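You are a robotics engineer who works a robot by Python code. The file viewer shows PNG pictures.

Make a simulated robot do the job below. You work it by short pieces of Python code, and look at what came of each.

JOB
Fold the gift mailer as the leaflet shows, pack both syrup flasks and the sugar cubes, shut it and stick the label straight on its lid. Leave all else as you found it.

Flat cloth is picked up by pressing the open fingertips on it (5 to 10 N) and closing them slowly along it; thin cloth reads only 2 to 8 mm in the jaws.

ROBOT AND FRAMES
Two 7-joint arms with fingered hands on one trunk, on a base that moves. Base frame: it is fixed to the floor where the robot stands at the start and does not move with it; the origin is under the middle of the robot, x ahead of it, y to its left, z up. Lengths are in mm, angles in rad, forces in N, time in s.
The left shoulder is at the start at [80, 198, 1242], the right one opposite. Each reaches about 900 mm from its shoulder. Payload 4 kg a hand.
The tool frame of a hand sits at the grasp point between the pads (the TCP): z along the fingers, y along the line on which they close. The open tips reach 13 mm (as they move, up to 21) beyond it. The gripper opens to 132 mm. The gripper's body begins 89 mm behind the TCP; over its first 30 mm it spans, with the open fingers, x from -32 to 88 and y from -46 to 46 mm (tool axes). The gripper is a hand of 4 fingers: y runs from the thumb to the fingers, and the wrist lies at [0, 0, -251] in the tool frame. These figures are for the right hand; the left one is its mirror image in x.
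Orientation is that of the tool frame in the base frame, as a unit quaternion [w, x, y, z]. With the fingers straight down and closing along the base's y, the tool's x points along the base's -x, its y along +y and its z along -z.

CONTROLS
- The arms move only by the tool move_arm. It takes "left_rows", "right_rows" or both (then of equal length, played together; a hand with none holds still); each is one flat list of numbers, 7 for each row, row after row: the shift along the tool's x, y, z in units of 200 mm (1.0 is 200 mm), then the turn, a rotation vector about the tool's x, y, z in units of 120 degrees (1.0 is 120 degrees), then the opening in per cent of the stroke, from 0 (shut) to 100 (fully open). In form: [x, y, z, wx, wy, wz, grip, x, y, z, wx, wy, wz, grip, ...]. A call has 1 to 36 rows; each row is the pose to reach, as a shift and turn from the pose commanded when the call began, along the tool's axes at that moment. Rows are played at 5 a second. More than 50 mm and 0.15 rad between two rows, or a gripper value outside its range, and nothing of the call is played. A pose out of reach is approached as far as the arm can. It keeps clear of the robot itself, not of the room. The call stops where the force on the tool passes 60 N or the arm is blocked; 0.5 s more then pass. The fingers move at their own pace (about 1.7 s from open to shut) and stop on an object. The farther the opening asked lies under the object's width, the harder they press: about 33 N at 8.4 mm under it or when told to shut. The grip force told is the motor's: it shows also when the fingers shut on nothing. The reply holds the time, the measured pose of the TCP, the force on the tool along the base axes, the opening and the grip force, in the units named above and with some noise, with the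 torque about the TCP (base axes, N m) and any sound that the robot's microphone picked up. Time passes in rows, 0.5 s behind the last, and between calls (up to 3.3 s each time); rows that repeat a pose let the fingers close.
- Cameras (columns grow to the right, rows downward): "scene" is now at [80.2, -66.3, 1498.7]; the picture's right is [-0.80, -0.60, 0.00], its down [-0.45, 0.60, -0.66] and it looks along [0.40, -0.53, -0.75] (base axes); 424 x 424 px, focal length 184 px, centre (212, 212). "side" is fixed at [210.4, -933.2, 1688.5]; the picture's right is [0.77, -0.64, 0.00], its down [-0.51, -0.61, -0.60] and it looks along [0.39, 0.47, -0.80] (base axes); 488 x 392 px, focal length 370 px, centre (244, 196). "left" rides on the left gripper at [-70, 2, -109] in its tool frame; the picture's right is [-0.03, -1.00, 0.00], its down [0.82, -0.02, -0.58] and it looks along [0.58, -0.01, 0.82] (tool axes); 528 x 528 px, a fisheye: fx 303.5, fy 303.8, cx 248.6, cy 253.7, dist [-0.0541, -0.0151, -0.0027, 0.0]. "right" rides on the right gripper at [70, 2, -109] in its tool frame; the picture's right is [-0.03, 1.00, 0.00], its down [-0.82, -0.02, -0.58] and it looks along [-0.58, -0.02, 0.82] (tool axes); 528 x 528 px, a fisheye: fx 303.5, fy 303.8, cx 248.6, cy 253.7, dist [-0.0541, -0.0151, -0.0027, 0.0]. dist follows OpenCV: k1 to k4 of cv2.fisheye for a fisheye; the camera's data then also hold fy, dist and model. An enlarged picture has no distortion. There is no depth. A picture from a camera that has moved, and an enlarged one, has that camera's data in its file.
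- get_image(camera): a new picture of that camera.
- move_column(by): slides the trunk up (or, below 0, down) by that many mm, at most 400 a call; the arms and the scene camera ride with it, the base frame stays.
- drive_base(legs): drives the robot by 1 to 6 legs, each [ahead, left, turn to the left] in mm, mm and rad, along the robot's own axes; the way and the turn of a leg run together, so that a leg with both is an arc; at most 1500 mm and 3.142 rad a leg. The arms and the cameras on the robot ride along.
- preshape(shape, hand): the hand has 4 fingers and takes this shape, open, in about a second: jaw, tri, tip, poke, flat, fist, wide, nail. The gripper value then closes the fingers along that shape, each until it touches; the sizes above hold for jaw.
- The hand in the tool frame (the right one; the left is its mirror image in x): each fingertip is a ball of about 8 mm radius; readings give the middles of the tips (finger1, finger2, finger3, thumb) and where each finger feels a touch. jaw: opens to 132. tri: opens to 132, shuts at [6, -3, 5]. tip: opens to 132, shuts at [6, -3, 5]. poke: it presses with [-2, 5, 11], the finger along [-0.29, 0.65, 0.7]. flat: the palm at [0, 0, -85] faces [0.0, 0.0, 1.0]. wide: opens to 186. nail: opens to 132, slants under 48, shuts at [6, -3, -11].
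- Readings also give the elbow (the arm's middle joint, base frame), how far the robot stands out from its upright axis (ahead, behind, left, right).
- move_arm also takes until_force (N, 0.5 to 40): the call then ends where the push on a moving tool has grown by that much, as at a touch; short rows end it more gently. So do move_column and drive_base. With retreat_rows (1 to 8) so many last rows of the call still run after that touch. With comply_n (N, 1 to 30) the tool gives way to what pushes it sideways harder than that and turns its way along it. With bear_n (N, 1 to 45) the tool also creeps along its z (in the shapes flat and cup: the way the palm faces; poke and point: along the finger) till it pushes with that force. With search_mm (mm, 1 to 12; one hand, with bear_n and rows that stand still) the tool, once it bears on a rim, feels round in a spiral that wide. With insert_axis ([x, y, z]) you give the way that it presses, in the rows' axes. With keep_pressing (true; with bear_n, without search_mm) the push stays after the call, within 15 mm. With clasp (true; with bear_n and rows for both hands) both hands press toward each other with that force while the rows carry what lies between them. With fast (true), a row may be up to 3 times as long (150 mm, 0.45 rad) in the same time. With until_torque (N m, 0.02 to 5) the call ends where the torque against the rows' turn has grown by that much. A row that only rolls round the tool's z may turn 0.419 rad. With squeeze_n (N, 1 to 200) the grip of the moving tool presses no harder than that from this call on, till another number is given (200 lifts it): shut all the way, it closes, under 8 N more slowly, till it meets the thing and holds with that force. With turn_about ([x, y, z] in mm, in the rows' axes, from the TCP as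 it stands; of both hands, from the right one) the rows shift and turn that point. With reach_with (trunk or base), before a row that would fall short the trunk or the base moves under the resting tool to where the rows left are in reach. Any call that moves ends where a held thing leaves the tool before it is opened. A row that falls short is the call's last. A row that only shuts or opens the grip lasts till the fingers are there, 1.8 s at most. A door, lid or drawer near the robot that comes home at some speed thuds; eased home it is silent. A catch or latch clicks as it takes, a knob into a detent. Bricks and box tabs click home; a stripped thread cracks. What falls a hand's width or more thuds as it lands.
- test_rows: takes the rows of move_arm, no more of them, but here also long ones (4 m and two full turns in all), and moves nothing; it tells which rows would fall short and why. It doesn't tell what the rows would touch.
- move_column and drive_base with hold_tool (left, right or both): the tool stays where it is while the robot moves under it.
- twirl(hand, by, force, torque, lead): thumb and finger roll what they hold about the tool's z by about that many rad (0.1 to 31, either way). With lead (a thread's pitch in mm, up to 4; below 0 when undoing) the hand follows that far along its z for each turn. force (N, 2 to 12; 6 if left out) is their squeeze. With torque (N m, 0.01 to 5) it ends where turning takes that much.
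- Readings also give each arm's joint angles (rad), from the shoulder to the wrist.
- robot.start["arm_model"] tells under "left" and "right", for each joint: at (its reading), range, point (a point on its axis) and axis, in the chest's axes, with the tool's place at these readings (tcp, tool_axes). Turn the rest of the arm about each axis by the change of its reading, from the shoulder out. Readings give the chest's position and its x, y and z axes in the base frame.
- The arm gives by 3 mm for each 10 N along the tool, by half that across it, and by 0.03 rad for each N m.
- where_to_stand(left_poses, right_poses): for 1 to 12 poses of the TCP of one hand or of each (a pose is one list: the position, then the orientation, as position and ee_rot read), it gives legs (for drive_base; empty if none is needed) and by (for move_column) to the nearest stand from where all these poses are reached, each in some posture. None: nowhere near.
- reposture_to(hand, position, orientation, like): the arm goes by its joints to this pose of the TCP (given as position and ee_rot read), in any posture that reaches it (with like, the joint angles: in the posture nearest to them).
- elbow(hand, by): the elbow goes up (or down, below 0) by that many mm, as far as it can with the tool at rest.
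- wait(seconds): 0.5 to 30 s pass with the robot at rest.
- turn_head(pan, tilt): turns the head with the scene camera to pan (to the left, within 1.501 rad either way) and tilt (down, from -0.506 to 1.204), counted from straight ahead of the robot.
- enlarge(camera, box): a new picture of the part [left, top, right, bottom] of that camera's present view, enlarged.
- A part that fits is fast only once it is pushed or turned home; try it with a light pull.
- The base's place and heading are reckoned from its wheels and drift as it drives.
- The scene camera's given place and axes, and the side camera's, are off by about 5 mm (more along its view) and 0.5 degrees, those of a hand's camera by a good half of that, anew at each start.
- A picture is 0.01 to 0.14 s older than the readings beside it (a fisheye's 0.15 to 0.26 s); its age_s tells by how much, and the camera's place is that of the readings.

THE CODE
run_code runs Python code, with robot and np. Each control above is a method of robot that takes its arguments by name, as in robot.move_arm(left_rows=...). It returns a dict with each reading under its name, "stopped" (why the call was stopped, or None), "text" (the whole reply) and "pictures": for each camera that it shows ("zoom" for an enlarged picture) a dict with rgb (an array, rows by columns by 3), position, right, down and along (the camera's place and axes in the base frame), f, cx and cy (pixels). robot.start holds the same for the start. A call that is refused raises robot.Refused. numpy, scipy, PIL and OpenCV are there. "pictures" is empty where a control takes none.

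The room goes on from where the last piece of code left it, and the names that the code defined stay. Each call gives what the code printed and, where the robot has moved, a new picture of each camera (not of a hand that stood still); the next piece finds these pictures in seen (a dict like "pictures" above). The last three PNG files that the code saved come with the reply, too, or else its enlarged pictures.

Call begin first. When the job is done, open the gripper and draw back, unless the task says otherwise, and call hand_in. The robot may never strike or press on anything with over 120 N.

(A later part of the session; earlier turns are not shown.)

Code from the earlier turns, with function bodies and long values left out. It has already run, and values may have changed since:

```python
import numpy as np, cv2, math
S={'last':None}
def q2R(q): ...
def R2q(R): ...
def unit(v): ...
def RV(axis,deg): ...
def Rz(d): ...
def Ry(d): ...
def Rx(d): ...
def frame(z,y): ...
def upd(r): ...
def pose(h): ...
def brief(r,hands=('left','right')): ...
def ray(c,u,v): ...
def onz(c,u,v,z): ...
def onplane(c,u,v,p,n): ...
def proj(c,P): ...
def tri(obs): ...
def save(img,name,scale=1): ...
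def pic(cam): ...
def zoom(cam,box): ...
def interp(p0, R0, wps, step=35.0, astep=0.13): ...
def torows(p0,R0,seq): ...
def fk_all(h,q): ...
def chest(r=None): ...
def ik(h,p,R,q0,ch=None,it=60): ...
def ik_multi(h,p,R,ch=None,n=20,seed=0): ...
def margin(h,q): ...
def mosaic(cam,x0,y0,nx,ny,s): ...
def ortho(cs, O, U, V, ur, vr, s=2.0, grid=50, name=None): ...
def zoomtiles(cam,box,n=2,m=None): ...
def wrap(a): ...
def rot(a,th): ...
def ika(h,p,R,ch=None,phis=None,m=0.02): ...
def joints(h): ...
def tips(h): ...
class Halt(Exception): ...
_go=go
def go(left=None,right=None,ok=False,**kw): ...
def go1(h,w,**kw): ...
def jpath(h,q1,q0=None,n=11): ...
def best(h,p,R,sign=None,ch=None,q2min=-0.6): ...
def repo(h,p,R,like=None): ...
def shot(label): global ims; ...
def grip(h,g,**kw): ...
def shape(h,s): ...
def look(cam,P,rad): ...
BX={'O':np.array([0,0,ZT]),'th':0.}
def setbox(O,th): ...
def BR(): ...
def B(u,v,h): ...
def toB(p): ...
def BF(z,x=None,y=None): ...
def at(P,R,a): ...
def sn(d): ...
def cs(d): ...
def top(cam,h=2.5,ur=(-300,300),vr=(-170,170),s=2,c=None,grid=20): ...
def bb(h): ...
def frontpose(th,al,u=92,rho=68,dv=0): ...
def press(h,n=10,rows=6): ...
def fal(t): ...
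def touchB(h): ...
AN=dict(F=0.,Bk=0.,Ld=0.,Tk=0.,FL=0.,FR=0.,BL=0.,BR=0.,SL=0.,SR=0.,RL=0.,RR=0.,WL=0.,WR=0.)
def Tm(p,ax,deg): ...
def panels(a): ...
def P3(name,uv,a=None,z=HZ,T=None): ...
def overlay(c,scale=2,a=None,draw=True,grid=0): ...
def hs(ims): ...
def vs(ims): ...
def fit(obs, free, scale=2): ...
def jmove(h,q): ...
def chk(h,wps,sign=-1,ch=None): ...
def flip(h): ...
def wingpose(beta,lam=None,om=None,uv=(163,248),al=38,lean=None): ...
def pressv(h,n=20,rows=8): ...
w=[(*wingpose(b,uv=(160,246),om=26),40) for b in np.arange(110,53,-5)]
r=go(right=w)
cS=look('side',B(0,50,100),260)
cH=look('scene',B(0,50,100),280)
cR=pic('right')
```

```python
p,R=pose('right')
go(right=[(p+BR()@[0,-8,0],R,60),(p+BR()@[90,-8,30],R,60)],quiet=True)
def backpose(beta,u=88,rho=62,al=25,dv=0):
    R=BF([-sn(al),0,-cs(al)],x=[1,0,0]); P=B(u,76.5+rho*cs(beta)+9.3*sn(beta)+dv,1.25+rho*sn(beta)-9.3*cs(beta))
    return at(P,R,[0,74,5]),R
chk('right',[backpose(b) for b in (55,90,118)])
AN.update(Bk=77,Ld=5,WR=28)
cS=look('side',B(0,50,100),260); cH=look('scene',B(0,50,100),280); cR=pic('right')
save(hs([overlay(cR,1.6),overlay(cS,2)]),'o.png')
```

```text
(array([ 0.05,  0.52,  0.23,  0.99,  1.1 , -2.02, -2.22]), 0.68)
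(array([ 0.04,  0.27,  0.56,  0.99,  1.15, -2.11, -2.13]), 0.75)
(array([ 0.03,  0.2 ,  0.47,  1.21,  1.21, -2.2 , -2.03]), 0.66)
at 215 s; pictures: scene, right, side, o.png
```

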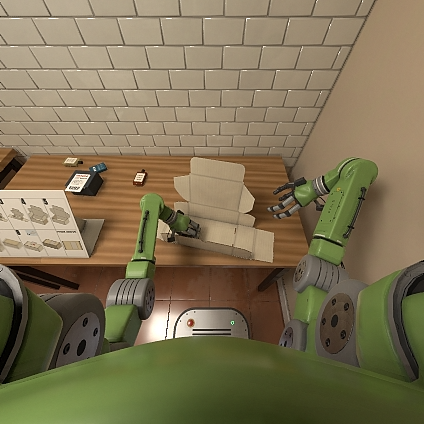

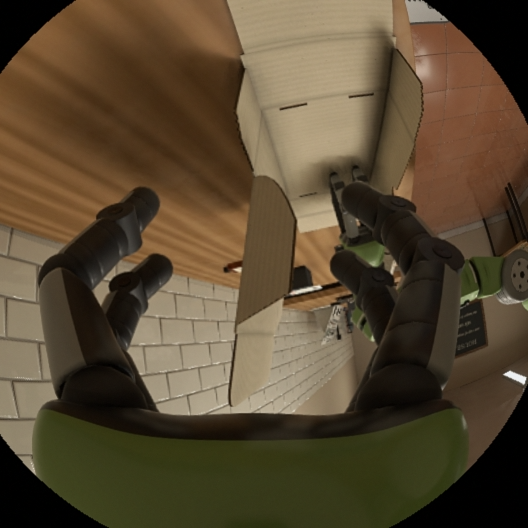

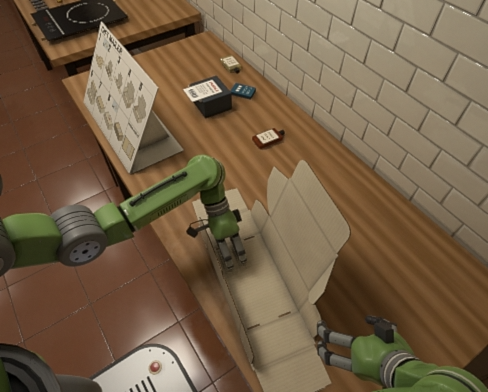

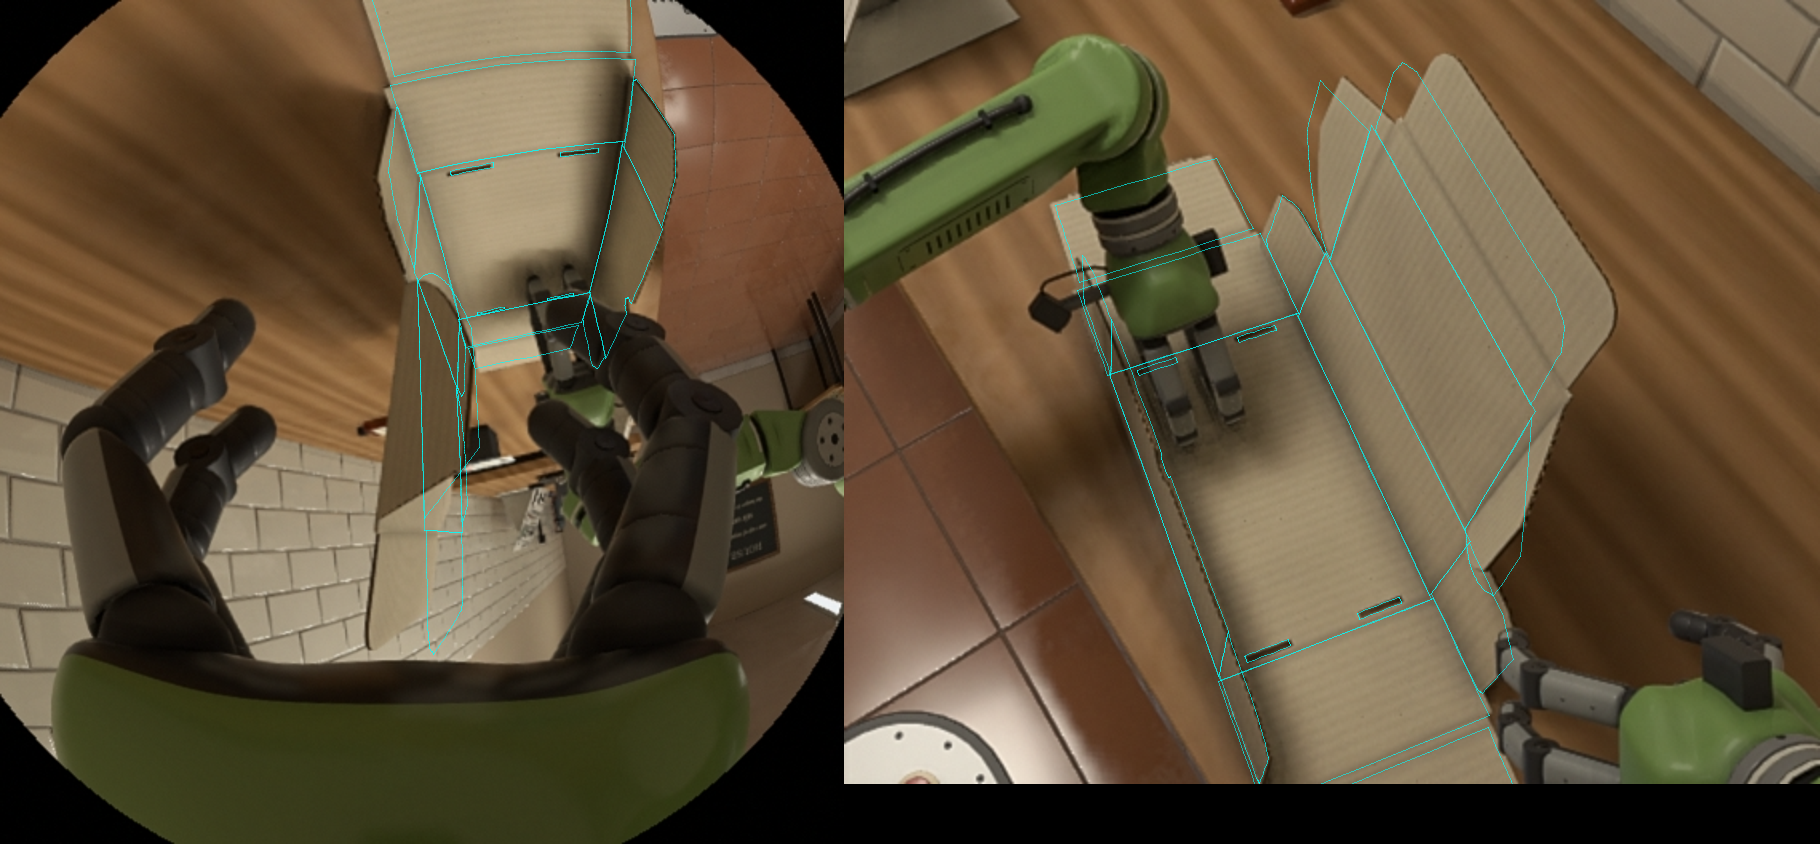

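```python
AN.update(Bk=75,Ld=-1,WR=35)
p,R=backpose(70,dv=28)
w=[(B(260,200,150),R,100),(B(230,215,75),R,100),(p,R,100)]
go(right=w,test=True)
go(right=w); bb('right')
cR=pic('right'); cS=look('side',B(50,100,100),260)
save(hs([overlay(cR,1.6),overlay(cS,2)]),'o.png')
```

```text
every row is in reach
right fingertips at the last pose, as now bent (base frame): [[600.0, -788.0, 848.0], [611.0, -758.0, 863.0], [700.0, -788.0, 863.0], [691.0, -820.0, 848.0]]
t=218.1 stopped=None
 right p=[ 651.5 -791.4  860.5] z=[ 0.14  0.4  -0.91] y=[-0.95  0.33  0.  ] F=[ 0.3 -0.5 -0.3] T=[ 0.01 -0.03 -0.04] w=132.0 g=0.0
  > right joints allow a turn about the tool's z of: [5.411, -0.698]
right B [ 93.48 210.28  60.5 ] tips [[107.3, 135.7, 47.1], [74.9, 136.5, 63.2], [74.7, 284.9, 62.9], [108.0, 284.9, 48.3]] F [ 0.37  0.45 -0.3 ] q [ 0.06  0.53  0.36  0.79  1.07 -1.96 -2.29]
at 218 s; pictures: scene, right, side, o.png
```

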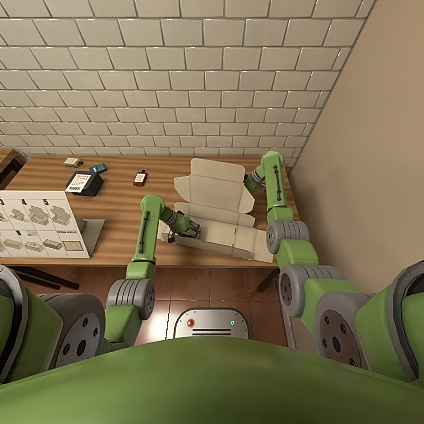

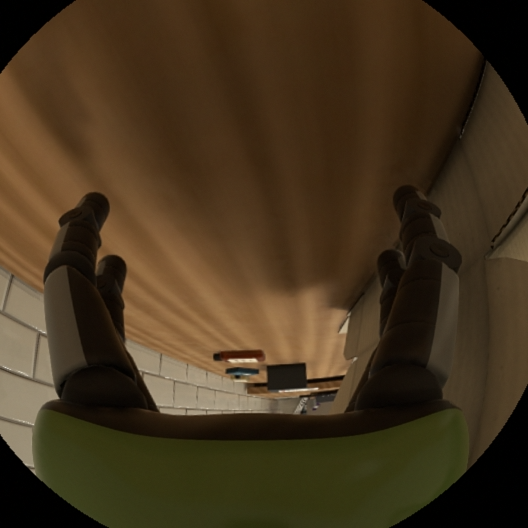

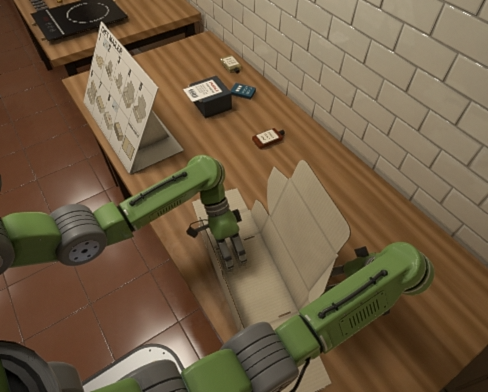

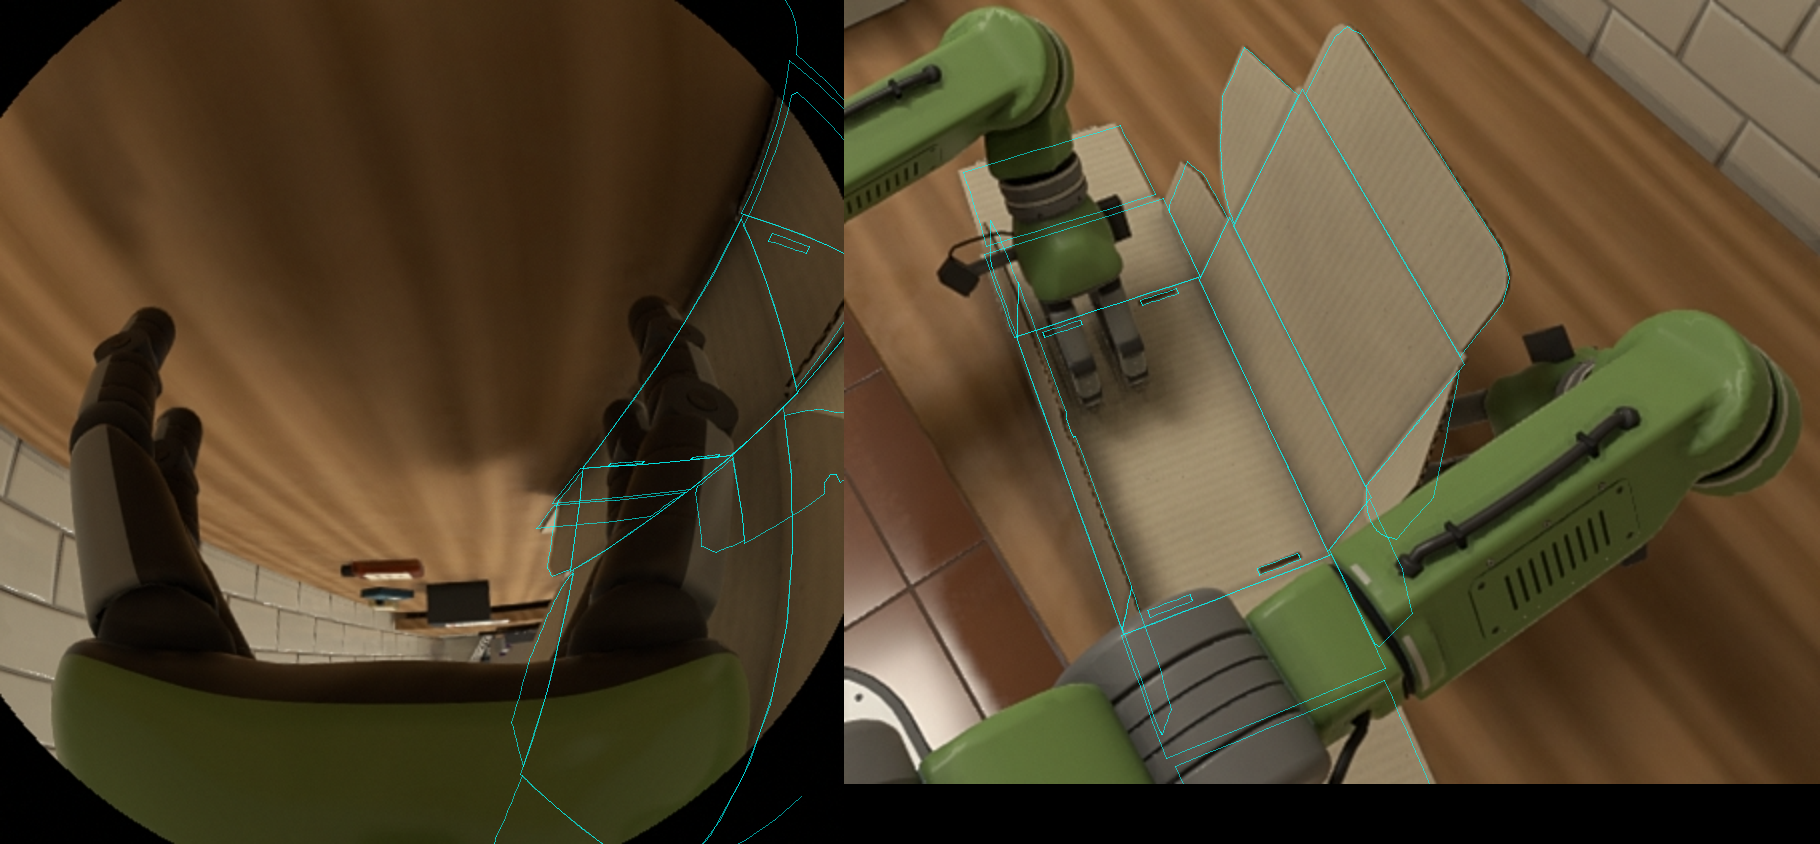

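```python
def backang():
    t=toB(tips('right'))[:2]; return 90+np.degrees(np.arctan2(76.5-t[:,1],t[:,2]-1.25)+np.arcsin(9.3/np.hypot(76.5-t[:,1],t[:,2]-1.25)))
w=[(*backpose(b,u=84,rho=66),100) for b in np.arange(70,113,6)]; w+=[w[-1]]*3
r=go(right=w); bb('right'); print(backang())
cS=look('side',B(0,50,100),260); cH=look('scene',B(0,50,100),280)
r=upd(robot.wait(seconds=8)); brief(r,('right',)); print(backang())
r=go(right=[(*backpose(b,u=84,rho=66),100) for b in np.arange(105,69,-7)]+[(*backpose(70,dv=15),100)],quiet=True)
a=dict(AN,Bk=115,Ld=2)
AN.update(Bk=88,Ld=0)
cS2=look('side',B(0,50,100),260)
save(hs([overlay(cS,1.8,a),overlay(cS2,1.8)]),'o.png')
```

```text
t=220.8 stopped=None
 right p=[ 582.6 -759.4  870. ] z=[ 0.14  0.39 -0.91] y=[-0.95  0.33 -0.01] F=[ 4.3 -2.6 -0.5] T=[-0.02 -0.09  0.04] w=131.4 g=0.0
  > left_mean force: [-4.14, 4.95, 24.91]
  > left_touch: [-, -, -, [-22.7, 1.8, 8.1]]
  > right_mean force: [4.39, -1.2, 0.62]
  > right_touch: [[23.6, 77.6, 11.5], -, -, -]
  > right joints allow a turn about the tool's z of: [5.411, -1.047]
right B [ 85.72 134.71  70.  ] tips [[99.7, 62.0, 56.4], [67.8, 61.5, 72.6], [67.0, 209.3, 73.1], [100.3, 209.4, 58.7]] F [ 1.05  4.91 -0.5 ] q [ 0.01  0.16  0.62  1.08  1.17 -2.15 -2.07]
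[114.07 109.22]
t=228.9 stopped=None
 right p=[ 582.8 -759.5  870.7] z=[ 0.14  0.39 -0.91] y=[-0.95  0.32 -0.  ] F=[ 1.5 -1.7  1.5] T=[-0.01  0.03  0.07] w=131.9 g=0.0
  > left_mean force: [-3.18, 4.36, 23.67]
  > left_touch: [-, -, -, [-22.7, 1.4, 7.9]]
  > right_mean force: [3.85, -1.83, 0.92]
  > right_touch: [[22.9, 80.9, 10.7], -, -, -]
[113.75 108.78]
at 231 s; pictures: scene, right, side, o.png
```

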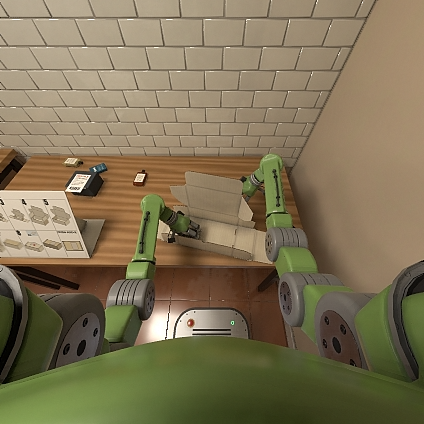

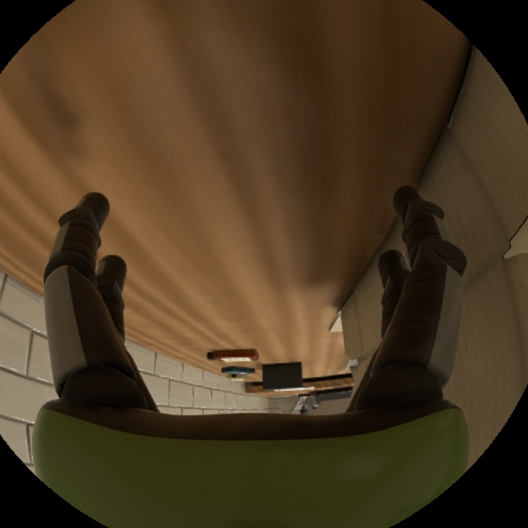

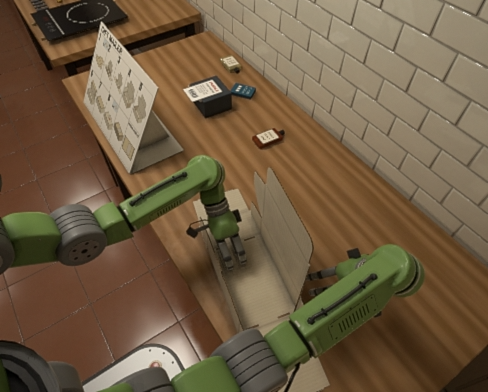

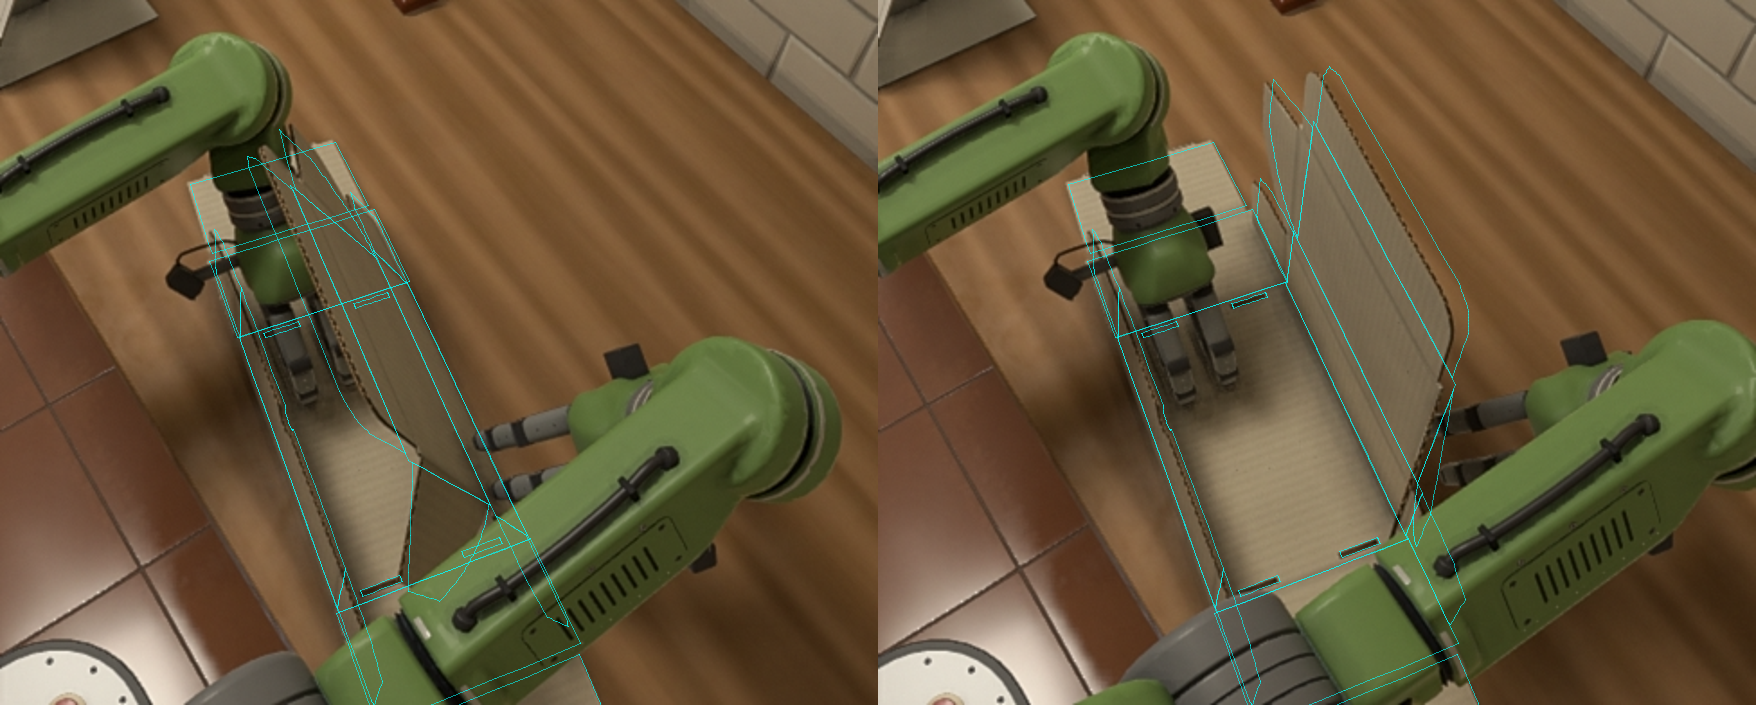

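```python
p,R=pose('right')
Rv=BF([-sn(25),0,-cs(25)],x=[1,0,0])
go(right=[(B(230,225,80),R,100),(B(280,200,130),Rv,100),(B(280,30,150),Rv,100)],quiet=True); bb('right')
AN.update(Bk=90.5,Ld=0,WR=45)
cR=pic('right'); cS=look('side',B(50,50,100),240); cH=look('scene',B(30,50,100),250)
save(vs([hs([overlay(cR,1.6),overlay(cS,2)]),overlay(cH,2)]),'o.png')
```

```text
right B [282.47  29.68 150.2 ] tips [[295.9, -43.9, 137.5], [264.4, -43.5, 152.7], [263.9, 104.3, 153.6], [297.2, 104.4, 139.1]] F [ 0.86 -0.34 -0.5 ] q [ 0.49 -0.52  1.42  1.06  1.65 -2.72 -2.02]
at 234 s; pictures: scene, right, side, o.png
```

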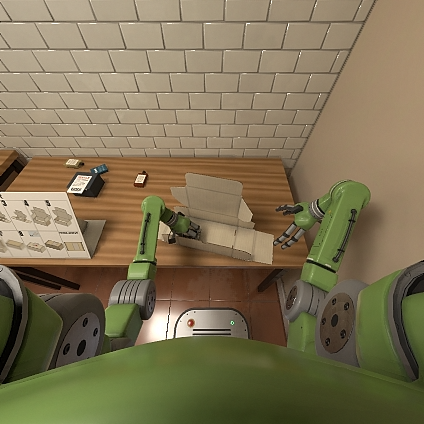

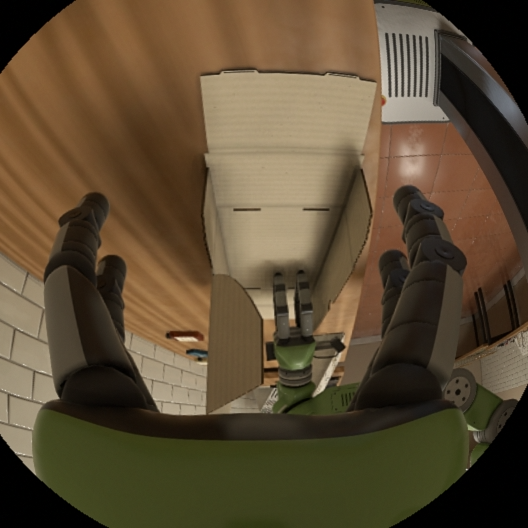

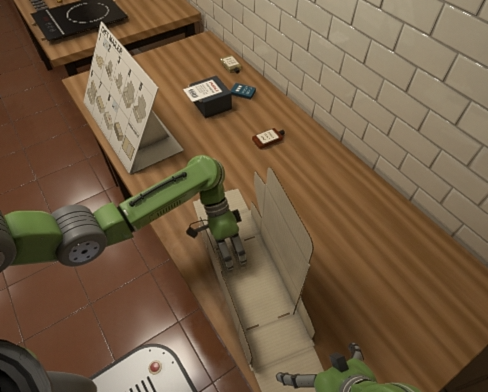

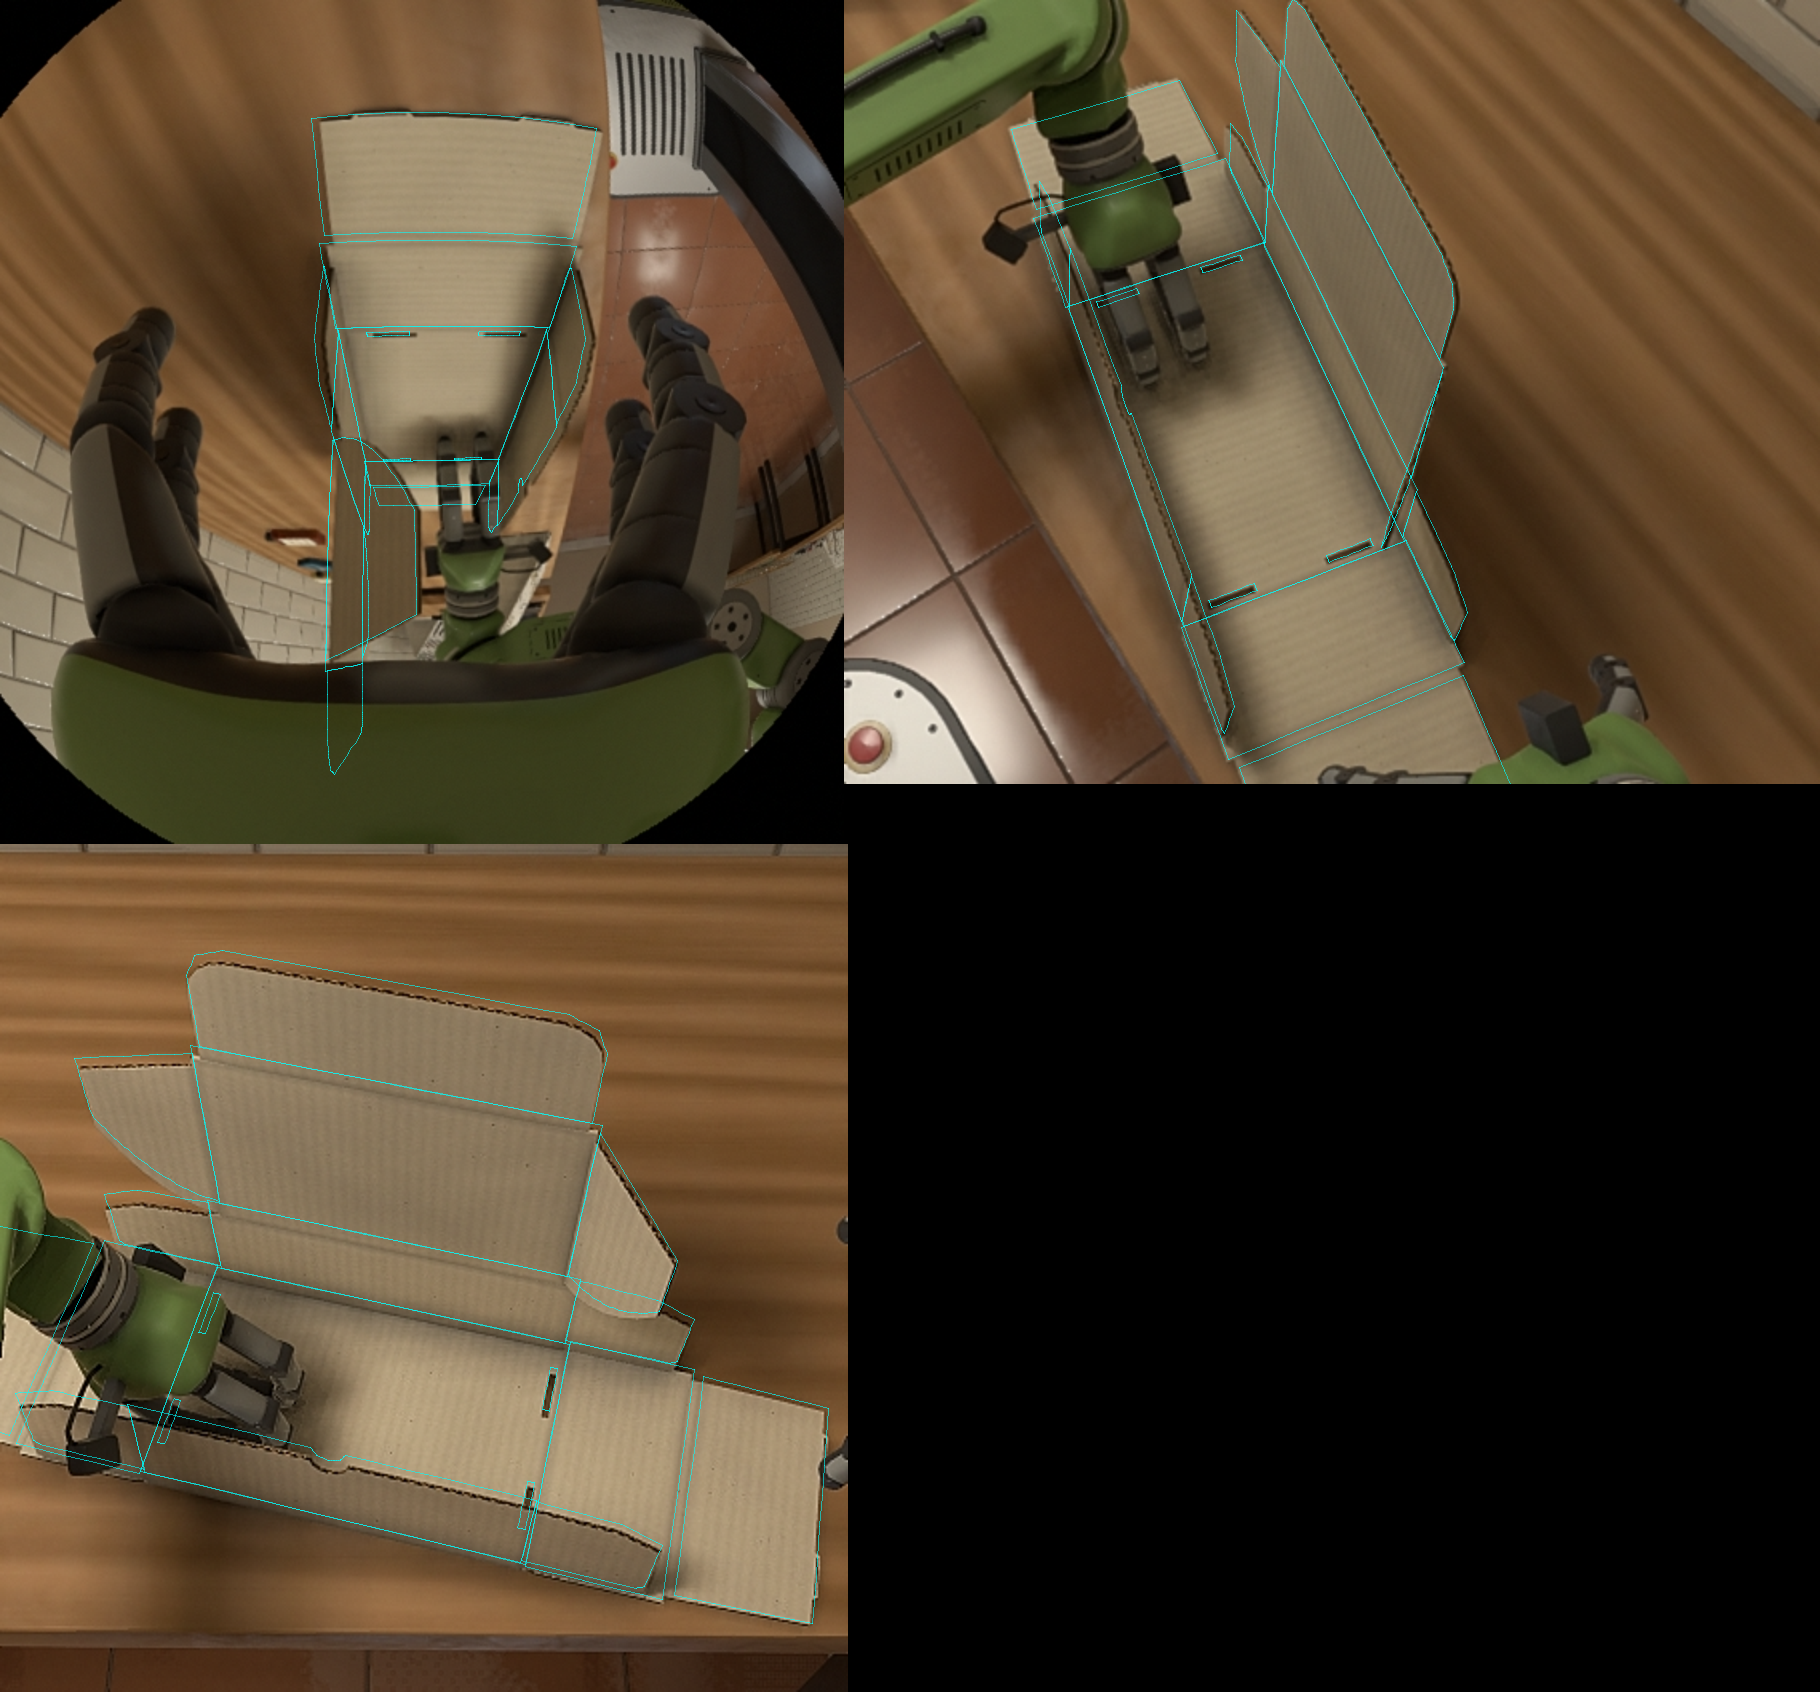

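```python
AN['F']=93
def wingpinch(om,al=20,back=0,n='R',uv=(150,256),sx=1):
    s=1 if n=='R' else -1
    T=panels(dict(AN,**{'W'+n:om}))['W'+n]; M=BR()@T[:3,:3]
    z=M@[-s*sn(al),-cs(al),0]; x=M@[s*cs(al),-sn(al),0]*sx; R=np.column_stack([x,np.cross(z,x),z])
    P=P3('W'+n,(s*uv[0],uv[1]),dict(AN,**{'W'+n:om}))[0]
    return at(P,R,[0,0,5+back]),R
c,C=chest()
for dz in (0,100):
  for al in (10,25):
    print(dz,al); chk('right',[wingpinch(45,al,60),wingpinch(45,al),wingpinch(0,al),wingpinch(-35,al),wingpinch(0,al,60)],ch=(c+[0,0,dz],C))
print(c,S['last']['trunk travel left (down, up)'])
```

```text
0 10
None
(array([-0.11, -0.39,  1.34,  1.22,  1.19, -2.66, -0.85]), 0.21)
(array([-0.01, -0.27,  1.5 ,  0.8 ,  1.23, -2.58, -1.76]), 0.16)
(array([-0.01, -0.01,  1.39,  0.57,  1.3 , -2.67, -2.3 ]), 0.19)
None
0 25
(array([ 0.01, -0.56,  1.28,  1.65,  1.31, -2.61, -0.91]), 0.25)
(array([-0.03, -0.36,  0.91,  1.75,  1.16, -2.45, -1.02]), 0.42)
(array([ 0.15, -0.23,  1.23,  1.1 ,  1.58, -2.65, -1.72]), 0.21)
(array([ 0.11,  0.11,  1.4 ,  0.31,  1.5 , -2.62, -2.4 ]), 0.24)
(array([ 0.21, -0.31,  1.61,  0.79,  1.65, -2.72, -1.71]), 0.05)
100 10
(array([-0.1 , -0.43,  1.22,  1.31,  1.06, -2.5 , -0.99]), 0.36)
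(array([-0.11, -0.26,  0.83,  1.46,  0.95, -2.36, -1.09]), 0.5)
(array([-0.01, -0.13,  0.89,  1.2 ,  1.11, -2.44, -1.89]), 0.42)
(array([-0.01,  0.06,  0.84,  0.98,  1.16, -2.51, -2.44]), 0.35)
(array([ 0.02, -0.22,  1.22,  1.03,  1.24, -2.59, -1.78]), 0.27)
100 25
(array([ 0.01, -0.35,  0.63,  1.95,  1.09, -2.33, -1.16]), 0.53)
(array([-0.03, -0.39,  0.69,  1.73,  0.87, -2.  , -1.37]), 0.76)
(array([ 0.15, -0.1 ,  0.71,  1.34,  1.35, -2.38, -1.99]), 0.48)
(array([ 0.11,  0.13,  0.91,  0.7 ,  1.38, -2.48, -2.54]), 0.38)
(array([ 0.21, -0.22,  1.05,  1.19,  1.5 , -2.56, -1.88]), 0.3)
[  12.5 -607.3 1314.8] [-715.0, 125.0]
at 234 s; pictures: none, as the robot has not moved
```

```python
r=upd(robot.move_column(by=70,hold_tool='left')); bb('left')
pressv('left',22,5)
p,R=wingpinch(45,22,75)
w=[(B(250,-10,250),R,50),(p,R,35),(*wingpinch(45,22),35)]
go(right=w,test=True)
go(right=w,step=25); bb('right')
save(overlay(pic('right'),1.6),'o.png')
```

```text
left B [-54.31 -22.29  13.7 ] tips [[-41.2, -39.7, 11.8], [-44.4, -4.0, 13.7], [-55.7, -4.3, 11.1], [-53.3, -41.5, 11.0]] F [-3.08 -4.56 23.9 ] q [ 0.02 -0.18  0.81  0.82  1.15 -1.85 -1.29]
left B [-54.31 -22.29  13.8 ] tips [[-41.3, -39.7, 11.8], [-44.4, -4.0, 13.8], [-55.6, -4.3, 11.2], [-53.3, -41.5, 11.1]] F [-2.37 -3.25 23.7 ] q [ 0.02 -0.19  0.81  0.82  1.15 -1.85 -1.29]
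right hand would fall short: row 5, 7 (row 5: the arm would meet the robot's body; short by 9.0 mm and 0.105 rad; another posture of the arm reaches the last pose; with reach_with the robot looks for a place from which the rows are in reach)
right fingertips at the last pose, as now bent (base frame): [[435.0, -721.0, 973.0], [465.0, -706.0, 987.0], [530.0, -839.0, 988.0], [500.0, -854.0, 974.0]]
t=238.8 stopped=stopped in row 5 (right hand): the arm was blocked (arm near the robot's body); the commanded pose is now the measured one
 right p=[ 409.  -892.  1032.9] z=[ 0.26  0.31 -0.91] y=[-0.78  0.63 -0.  ] F=[ 0.2  0.3 -0.1] T=[ 0.01 -0.02  0.  ] w=73.7 g=3.3
  > left_touch: [-, -, -, [-22.4, 2.2, 8.1]]
  > right hand out of reach, approached as far as the arm can: row 5 (row 5: the arm would meet the robot's body; short by 8.0 mm and 0.105 rad)
  > right joints allow a turn about the tool's z of: [0.0, -1.396]
  > stops so far: 1
  > stopped in row 5 (right hand): the arm was blocked (arm near the robot's body); the commanded pose is now the measured one
Traceback (most recent call last):
  File "code49", line 7, in <module>
    go(right=w,step=25); bb('right')
    ~~^^^^^^^^^^^^^^^^^
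Halt: move fell short
at 239 s; pictures: scene, right, side
```

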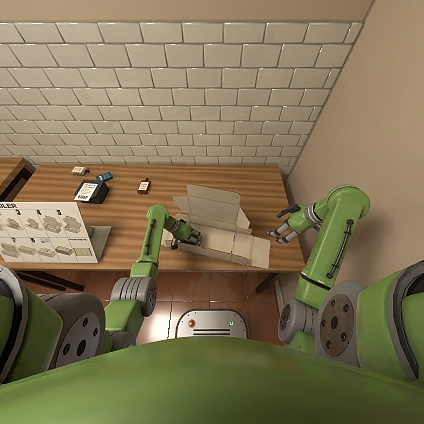

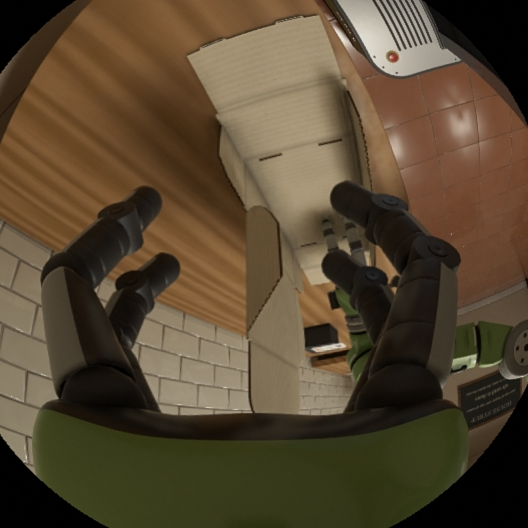

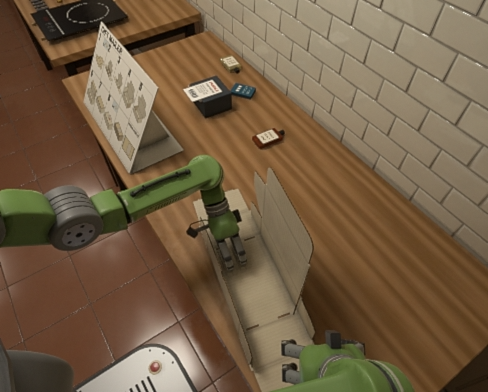

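```python
mv3=r'''
def go(left=None,right=None,ok=False,check=True,**kw):
    if kw.get('test'): return _go(left=left,right=right,**kw)
    if check:
        a={}
        seqs={h:interp(*pose(h),w,kw.get('step',35.),kw.get('astep',0.13)) for h,w in (('left',left),('right',right)) if w is not None}
        n=max(len(s) for s in seqs.values())
        for h in seqs:
            s=seqs[h]+[seqs[h][-1]]*(n-len(seqs[h]))
            a[h+'_rows']=torows(*pose(h),[s[i] for i in np.unique(np.linspace(0,n-1,min(n,36)).astype(int))])
        t=robot.test_rows(**a)['text']
        if 'fall short' in t: print(t); raise Halt('test failed, nothing moved')
    r=_go(left=left,right=right,**kw)
    if not ok and (('out of reach' in r['text']) or (r['stopped'] and 'until_force' not in kw)): raise Halt('move fell short')
    return r
'''
open('m3.py','w').write(mv3); exec(mv3)
print(joints('right')); bb('right')
p,R=wingpinch(45,10,70); q=best('right',p,R,-1,q2min=-0.4); print(q); jpath('right',q,n=5)
for s in np.linspace(0,1,5):
    c,C=chest(); t,_,_,_=fk_all('right',joints('right')+(q-joints('right'))*s); print(toB(C@t+c))
```

```text
[ 0.45 -0.73  1.45  1.35  1.5  -2.59 -1.74]
right B [267.72  13.9  232.9 ] tips [[267.7, -30.1, 221.6], [236.0, -18.9, 234.3], [264.5, 60.9, 234.2], [295.5, 51.2, 220.4]] F [-0.35  0.09 -0.1 ] q [ 0.45 -0.73  1.45  1.35  1.5  -2.59 -1.74]
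[-0.1  -0.48  1.44  1.2   1.19 -2.66 -0.86]
0.0 [ 406.53 -889.86 1034.28] [ 0.26  0.31 -0.91] wrist [ 341.44 -967.87 1264.14]
0.2 [ 424.1  -869.34 1035.36] [ 0.21  0.26 -0.94] wrist [ 371.13 -934.2  1272.3 ]
0.5 [ 441.12 -845.39 1039.08] [ 0.18  0.2  -0.96] wrist [ 396.19 -895.24 1281.26]
0.8 [ 456.82 -817.74 1045.42] [ 0.16  0.13 -0.98] wrist [ 415.65 -851.68 1290.99]
1.0 [ 470.34 -786.29 1054.32] [ 0.17  0.07 -0.98] wrist [ 428.68 -804.4  1301.49]
[266.5   10.86 234.28]
[241.37  20.78 235.36]
[213.18  29.05 239.08]
[181.92  34.87 245.42]
[147.78  37.38 254.32]
at 239 s; pictures: none, as the robot has not moved
```

```python
grip('right',35)
repo('right',p,R,q)
go(right=[(*wingpinch(45,10),35)],step=20); bb('right')
save(overlay(pic('right'),1.6),'o.png')
```

```text
t=241.6 stopped=None
 right p=[ 470.1 -785.8 1054.4] z=[ 0.17  0.07 -0.98] y=[-0.44  0.9  -0.01] F=[-0.2 -0.4 -0.5] T=[-0.02  0.02 -0.02] w=45.9 g=0.1
  > left_touch: [-, -, -, [-21.7, 2.3, 7.6]]
  > stops so far: 1
 q [-0.1  -0.51  1.51  1.16  1.17 -2.64 -0.87]
t=242.9 stopped=None
 right p=[ 481.5 -781.6  984.8] z=[ 0.17  0.07 -0.98] y=[-0.44  0.9  -0.01] F=[-0.7 -0.3 -0.2] T=[-0.01  0.02  0.05] w=45.9 g=0.1
  > left_touch: [-, -, -, [-21.2, 2.1, 7.9]]
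  > right joints allow a turn about the tool's z of: [4.189, -2.269]
  > stops so far: 1
right B [139.7  46.4 184.8] tips [[130.3, 12.5, 176.6], [104.8, 37.3, 183.4], [147.7, 81.1, 183.9], [173.3, 55.3, 177.1]] F [ 0.51 -0.56 -0.2 ] q [-0.12 -0.42  1.21  1.26  0.98 -2.4  -1.06]
at 243 s; pictures: scene, right, side, o.png
```

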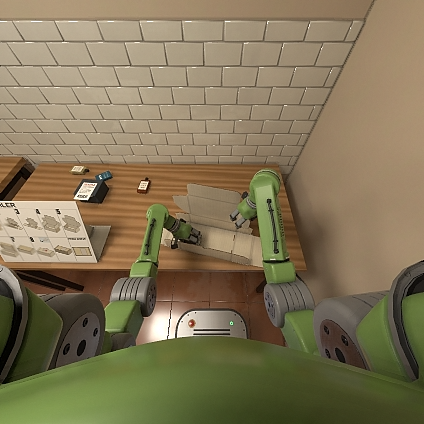

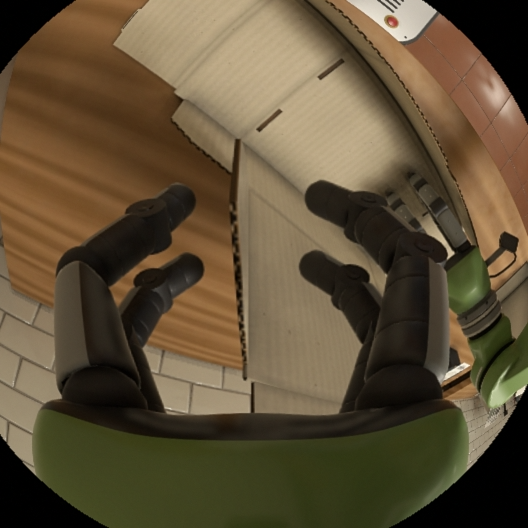

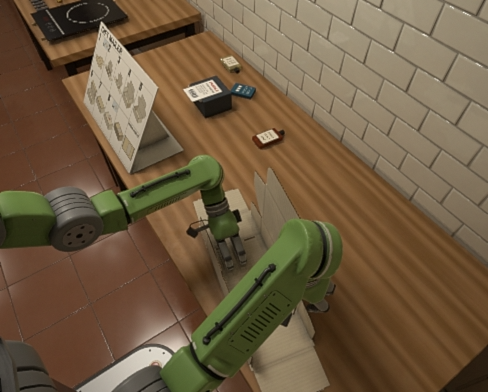

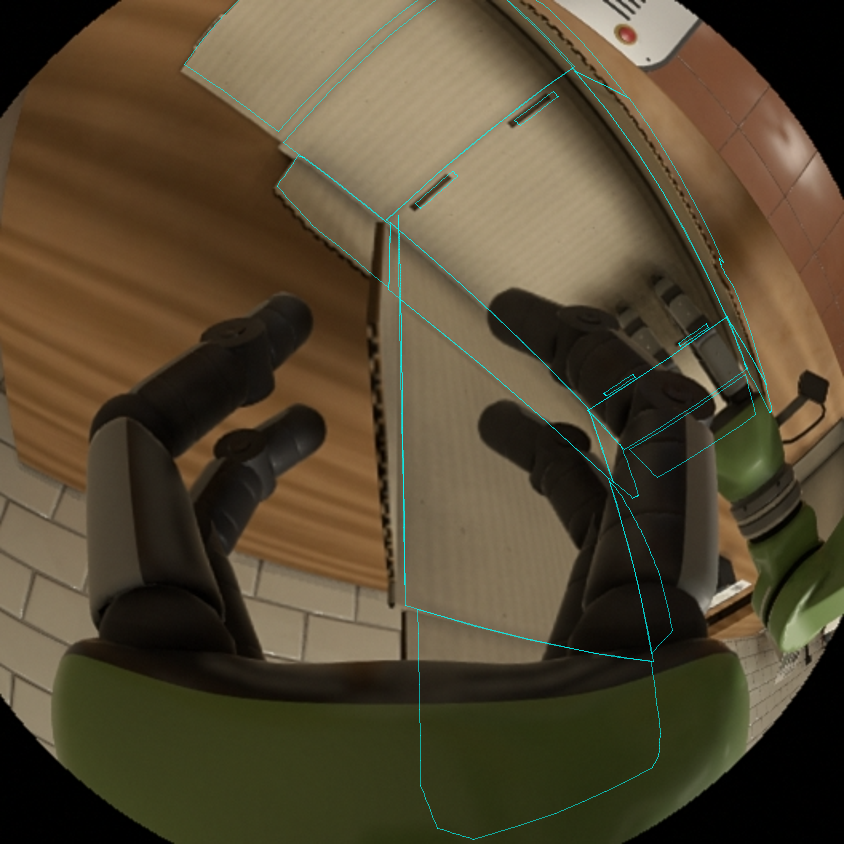

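```python
r=grip('right',0,squeeze_n=20); brief(r,('right',))
w=[(*wingpinch(o,10),0) for o in np.arange(40,-36,-5)]; w+=[w[-1]]*2
r=go(right=w); bb('right')
r=upd(robot.wait(seconds=4))
go(right=[(*wingpinch(o,10),0) for o in np.arange(-30,-4,5)],quiet=True)
grip('right',40)
AN['WR']=-3
cR=pic('right'); cS=look('side',B(50,50,100),240)
save(hs([overlay(cR,1.6),overlay(cS,2)]),'o.png')
```

```text
t=245.0 stopped=None
 right p=[ 480.2 -782.   984.6] z=[ 0.17  0.07 -0.98] y=[-0.44  0.9  -0.01] F=[-0.2 -0.7  0.7] T=[ 0.   -0.01 -0.02] w=0.2 g=11.3
  > left_mean force: [-3.12, 2.11, 21.29]
  > left_touch: [-, -, -, [-20.8, 2.2, 7.6]]
  > right_mean force: [-0.21, -0.04, 0.11]
  > right_touch: [[19.0, 1.1, 6.2], [-17.3, -1.2, 6.2], [-19.2, -3.9, 6.1], [17.5, -2.7, 5.6]]
  > right joints allow a turn about the tool's z of: [4.189, -2.269]
  > stops so far: 1
t=248.8 stopped=None
 right p=[ 531.8 -803.2  984.4] z=[-0.04  0.16 -0.99] y=[-0.96 -0.28 -0.  ] F=[ 0.3 -1.8 -0.9] T=[-0.04 -0.04 -0.05] w=2.0 g=19.6
  > left_mean force: [1.5, 3.2, 22.53]
  > left_touch: [-, -, -, [-21.3, 1.4, 8.4]]
  > right_mean force: [-0.83, -1.77, -0.92]
  > right_touch: [[19.0, 0.6, 3.2], [-18.0, -1.7, 3.2], [-18.9, -3.7, 3.7], [17.9, -2.5, 4.3]]
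  > right joints allow a turn about the tool's z of: [5.76, -0.873]
  > stops so far: 1
right B [143.7  100.99 184.4 ] tips [[161.4, 105.5, 177.3], [130.5, 87.4, 183.1], [123.6, 97.8, 183.5], [153.0, 117.0, 178.2]] F [ 1.6   0.87 -0.9 ] q [-0.02  0.03  1.03  0.89  1.28 -2.65 -2.31]
at 257 s; pictures: scene, right, side, o.png
```

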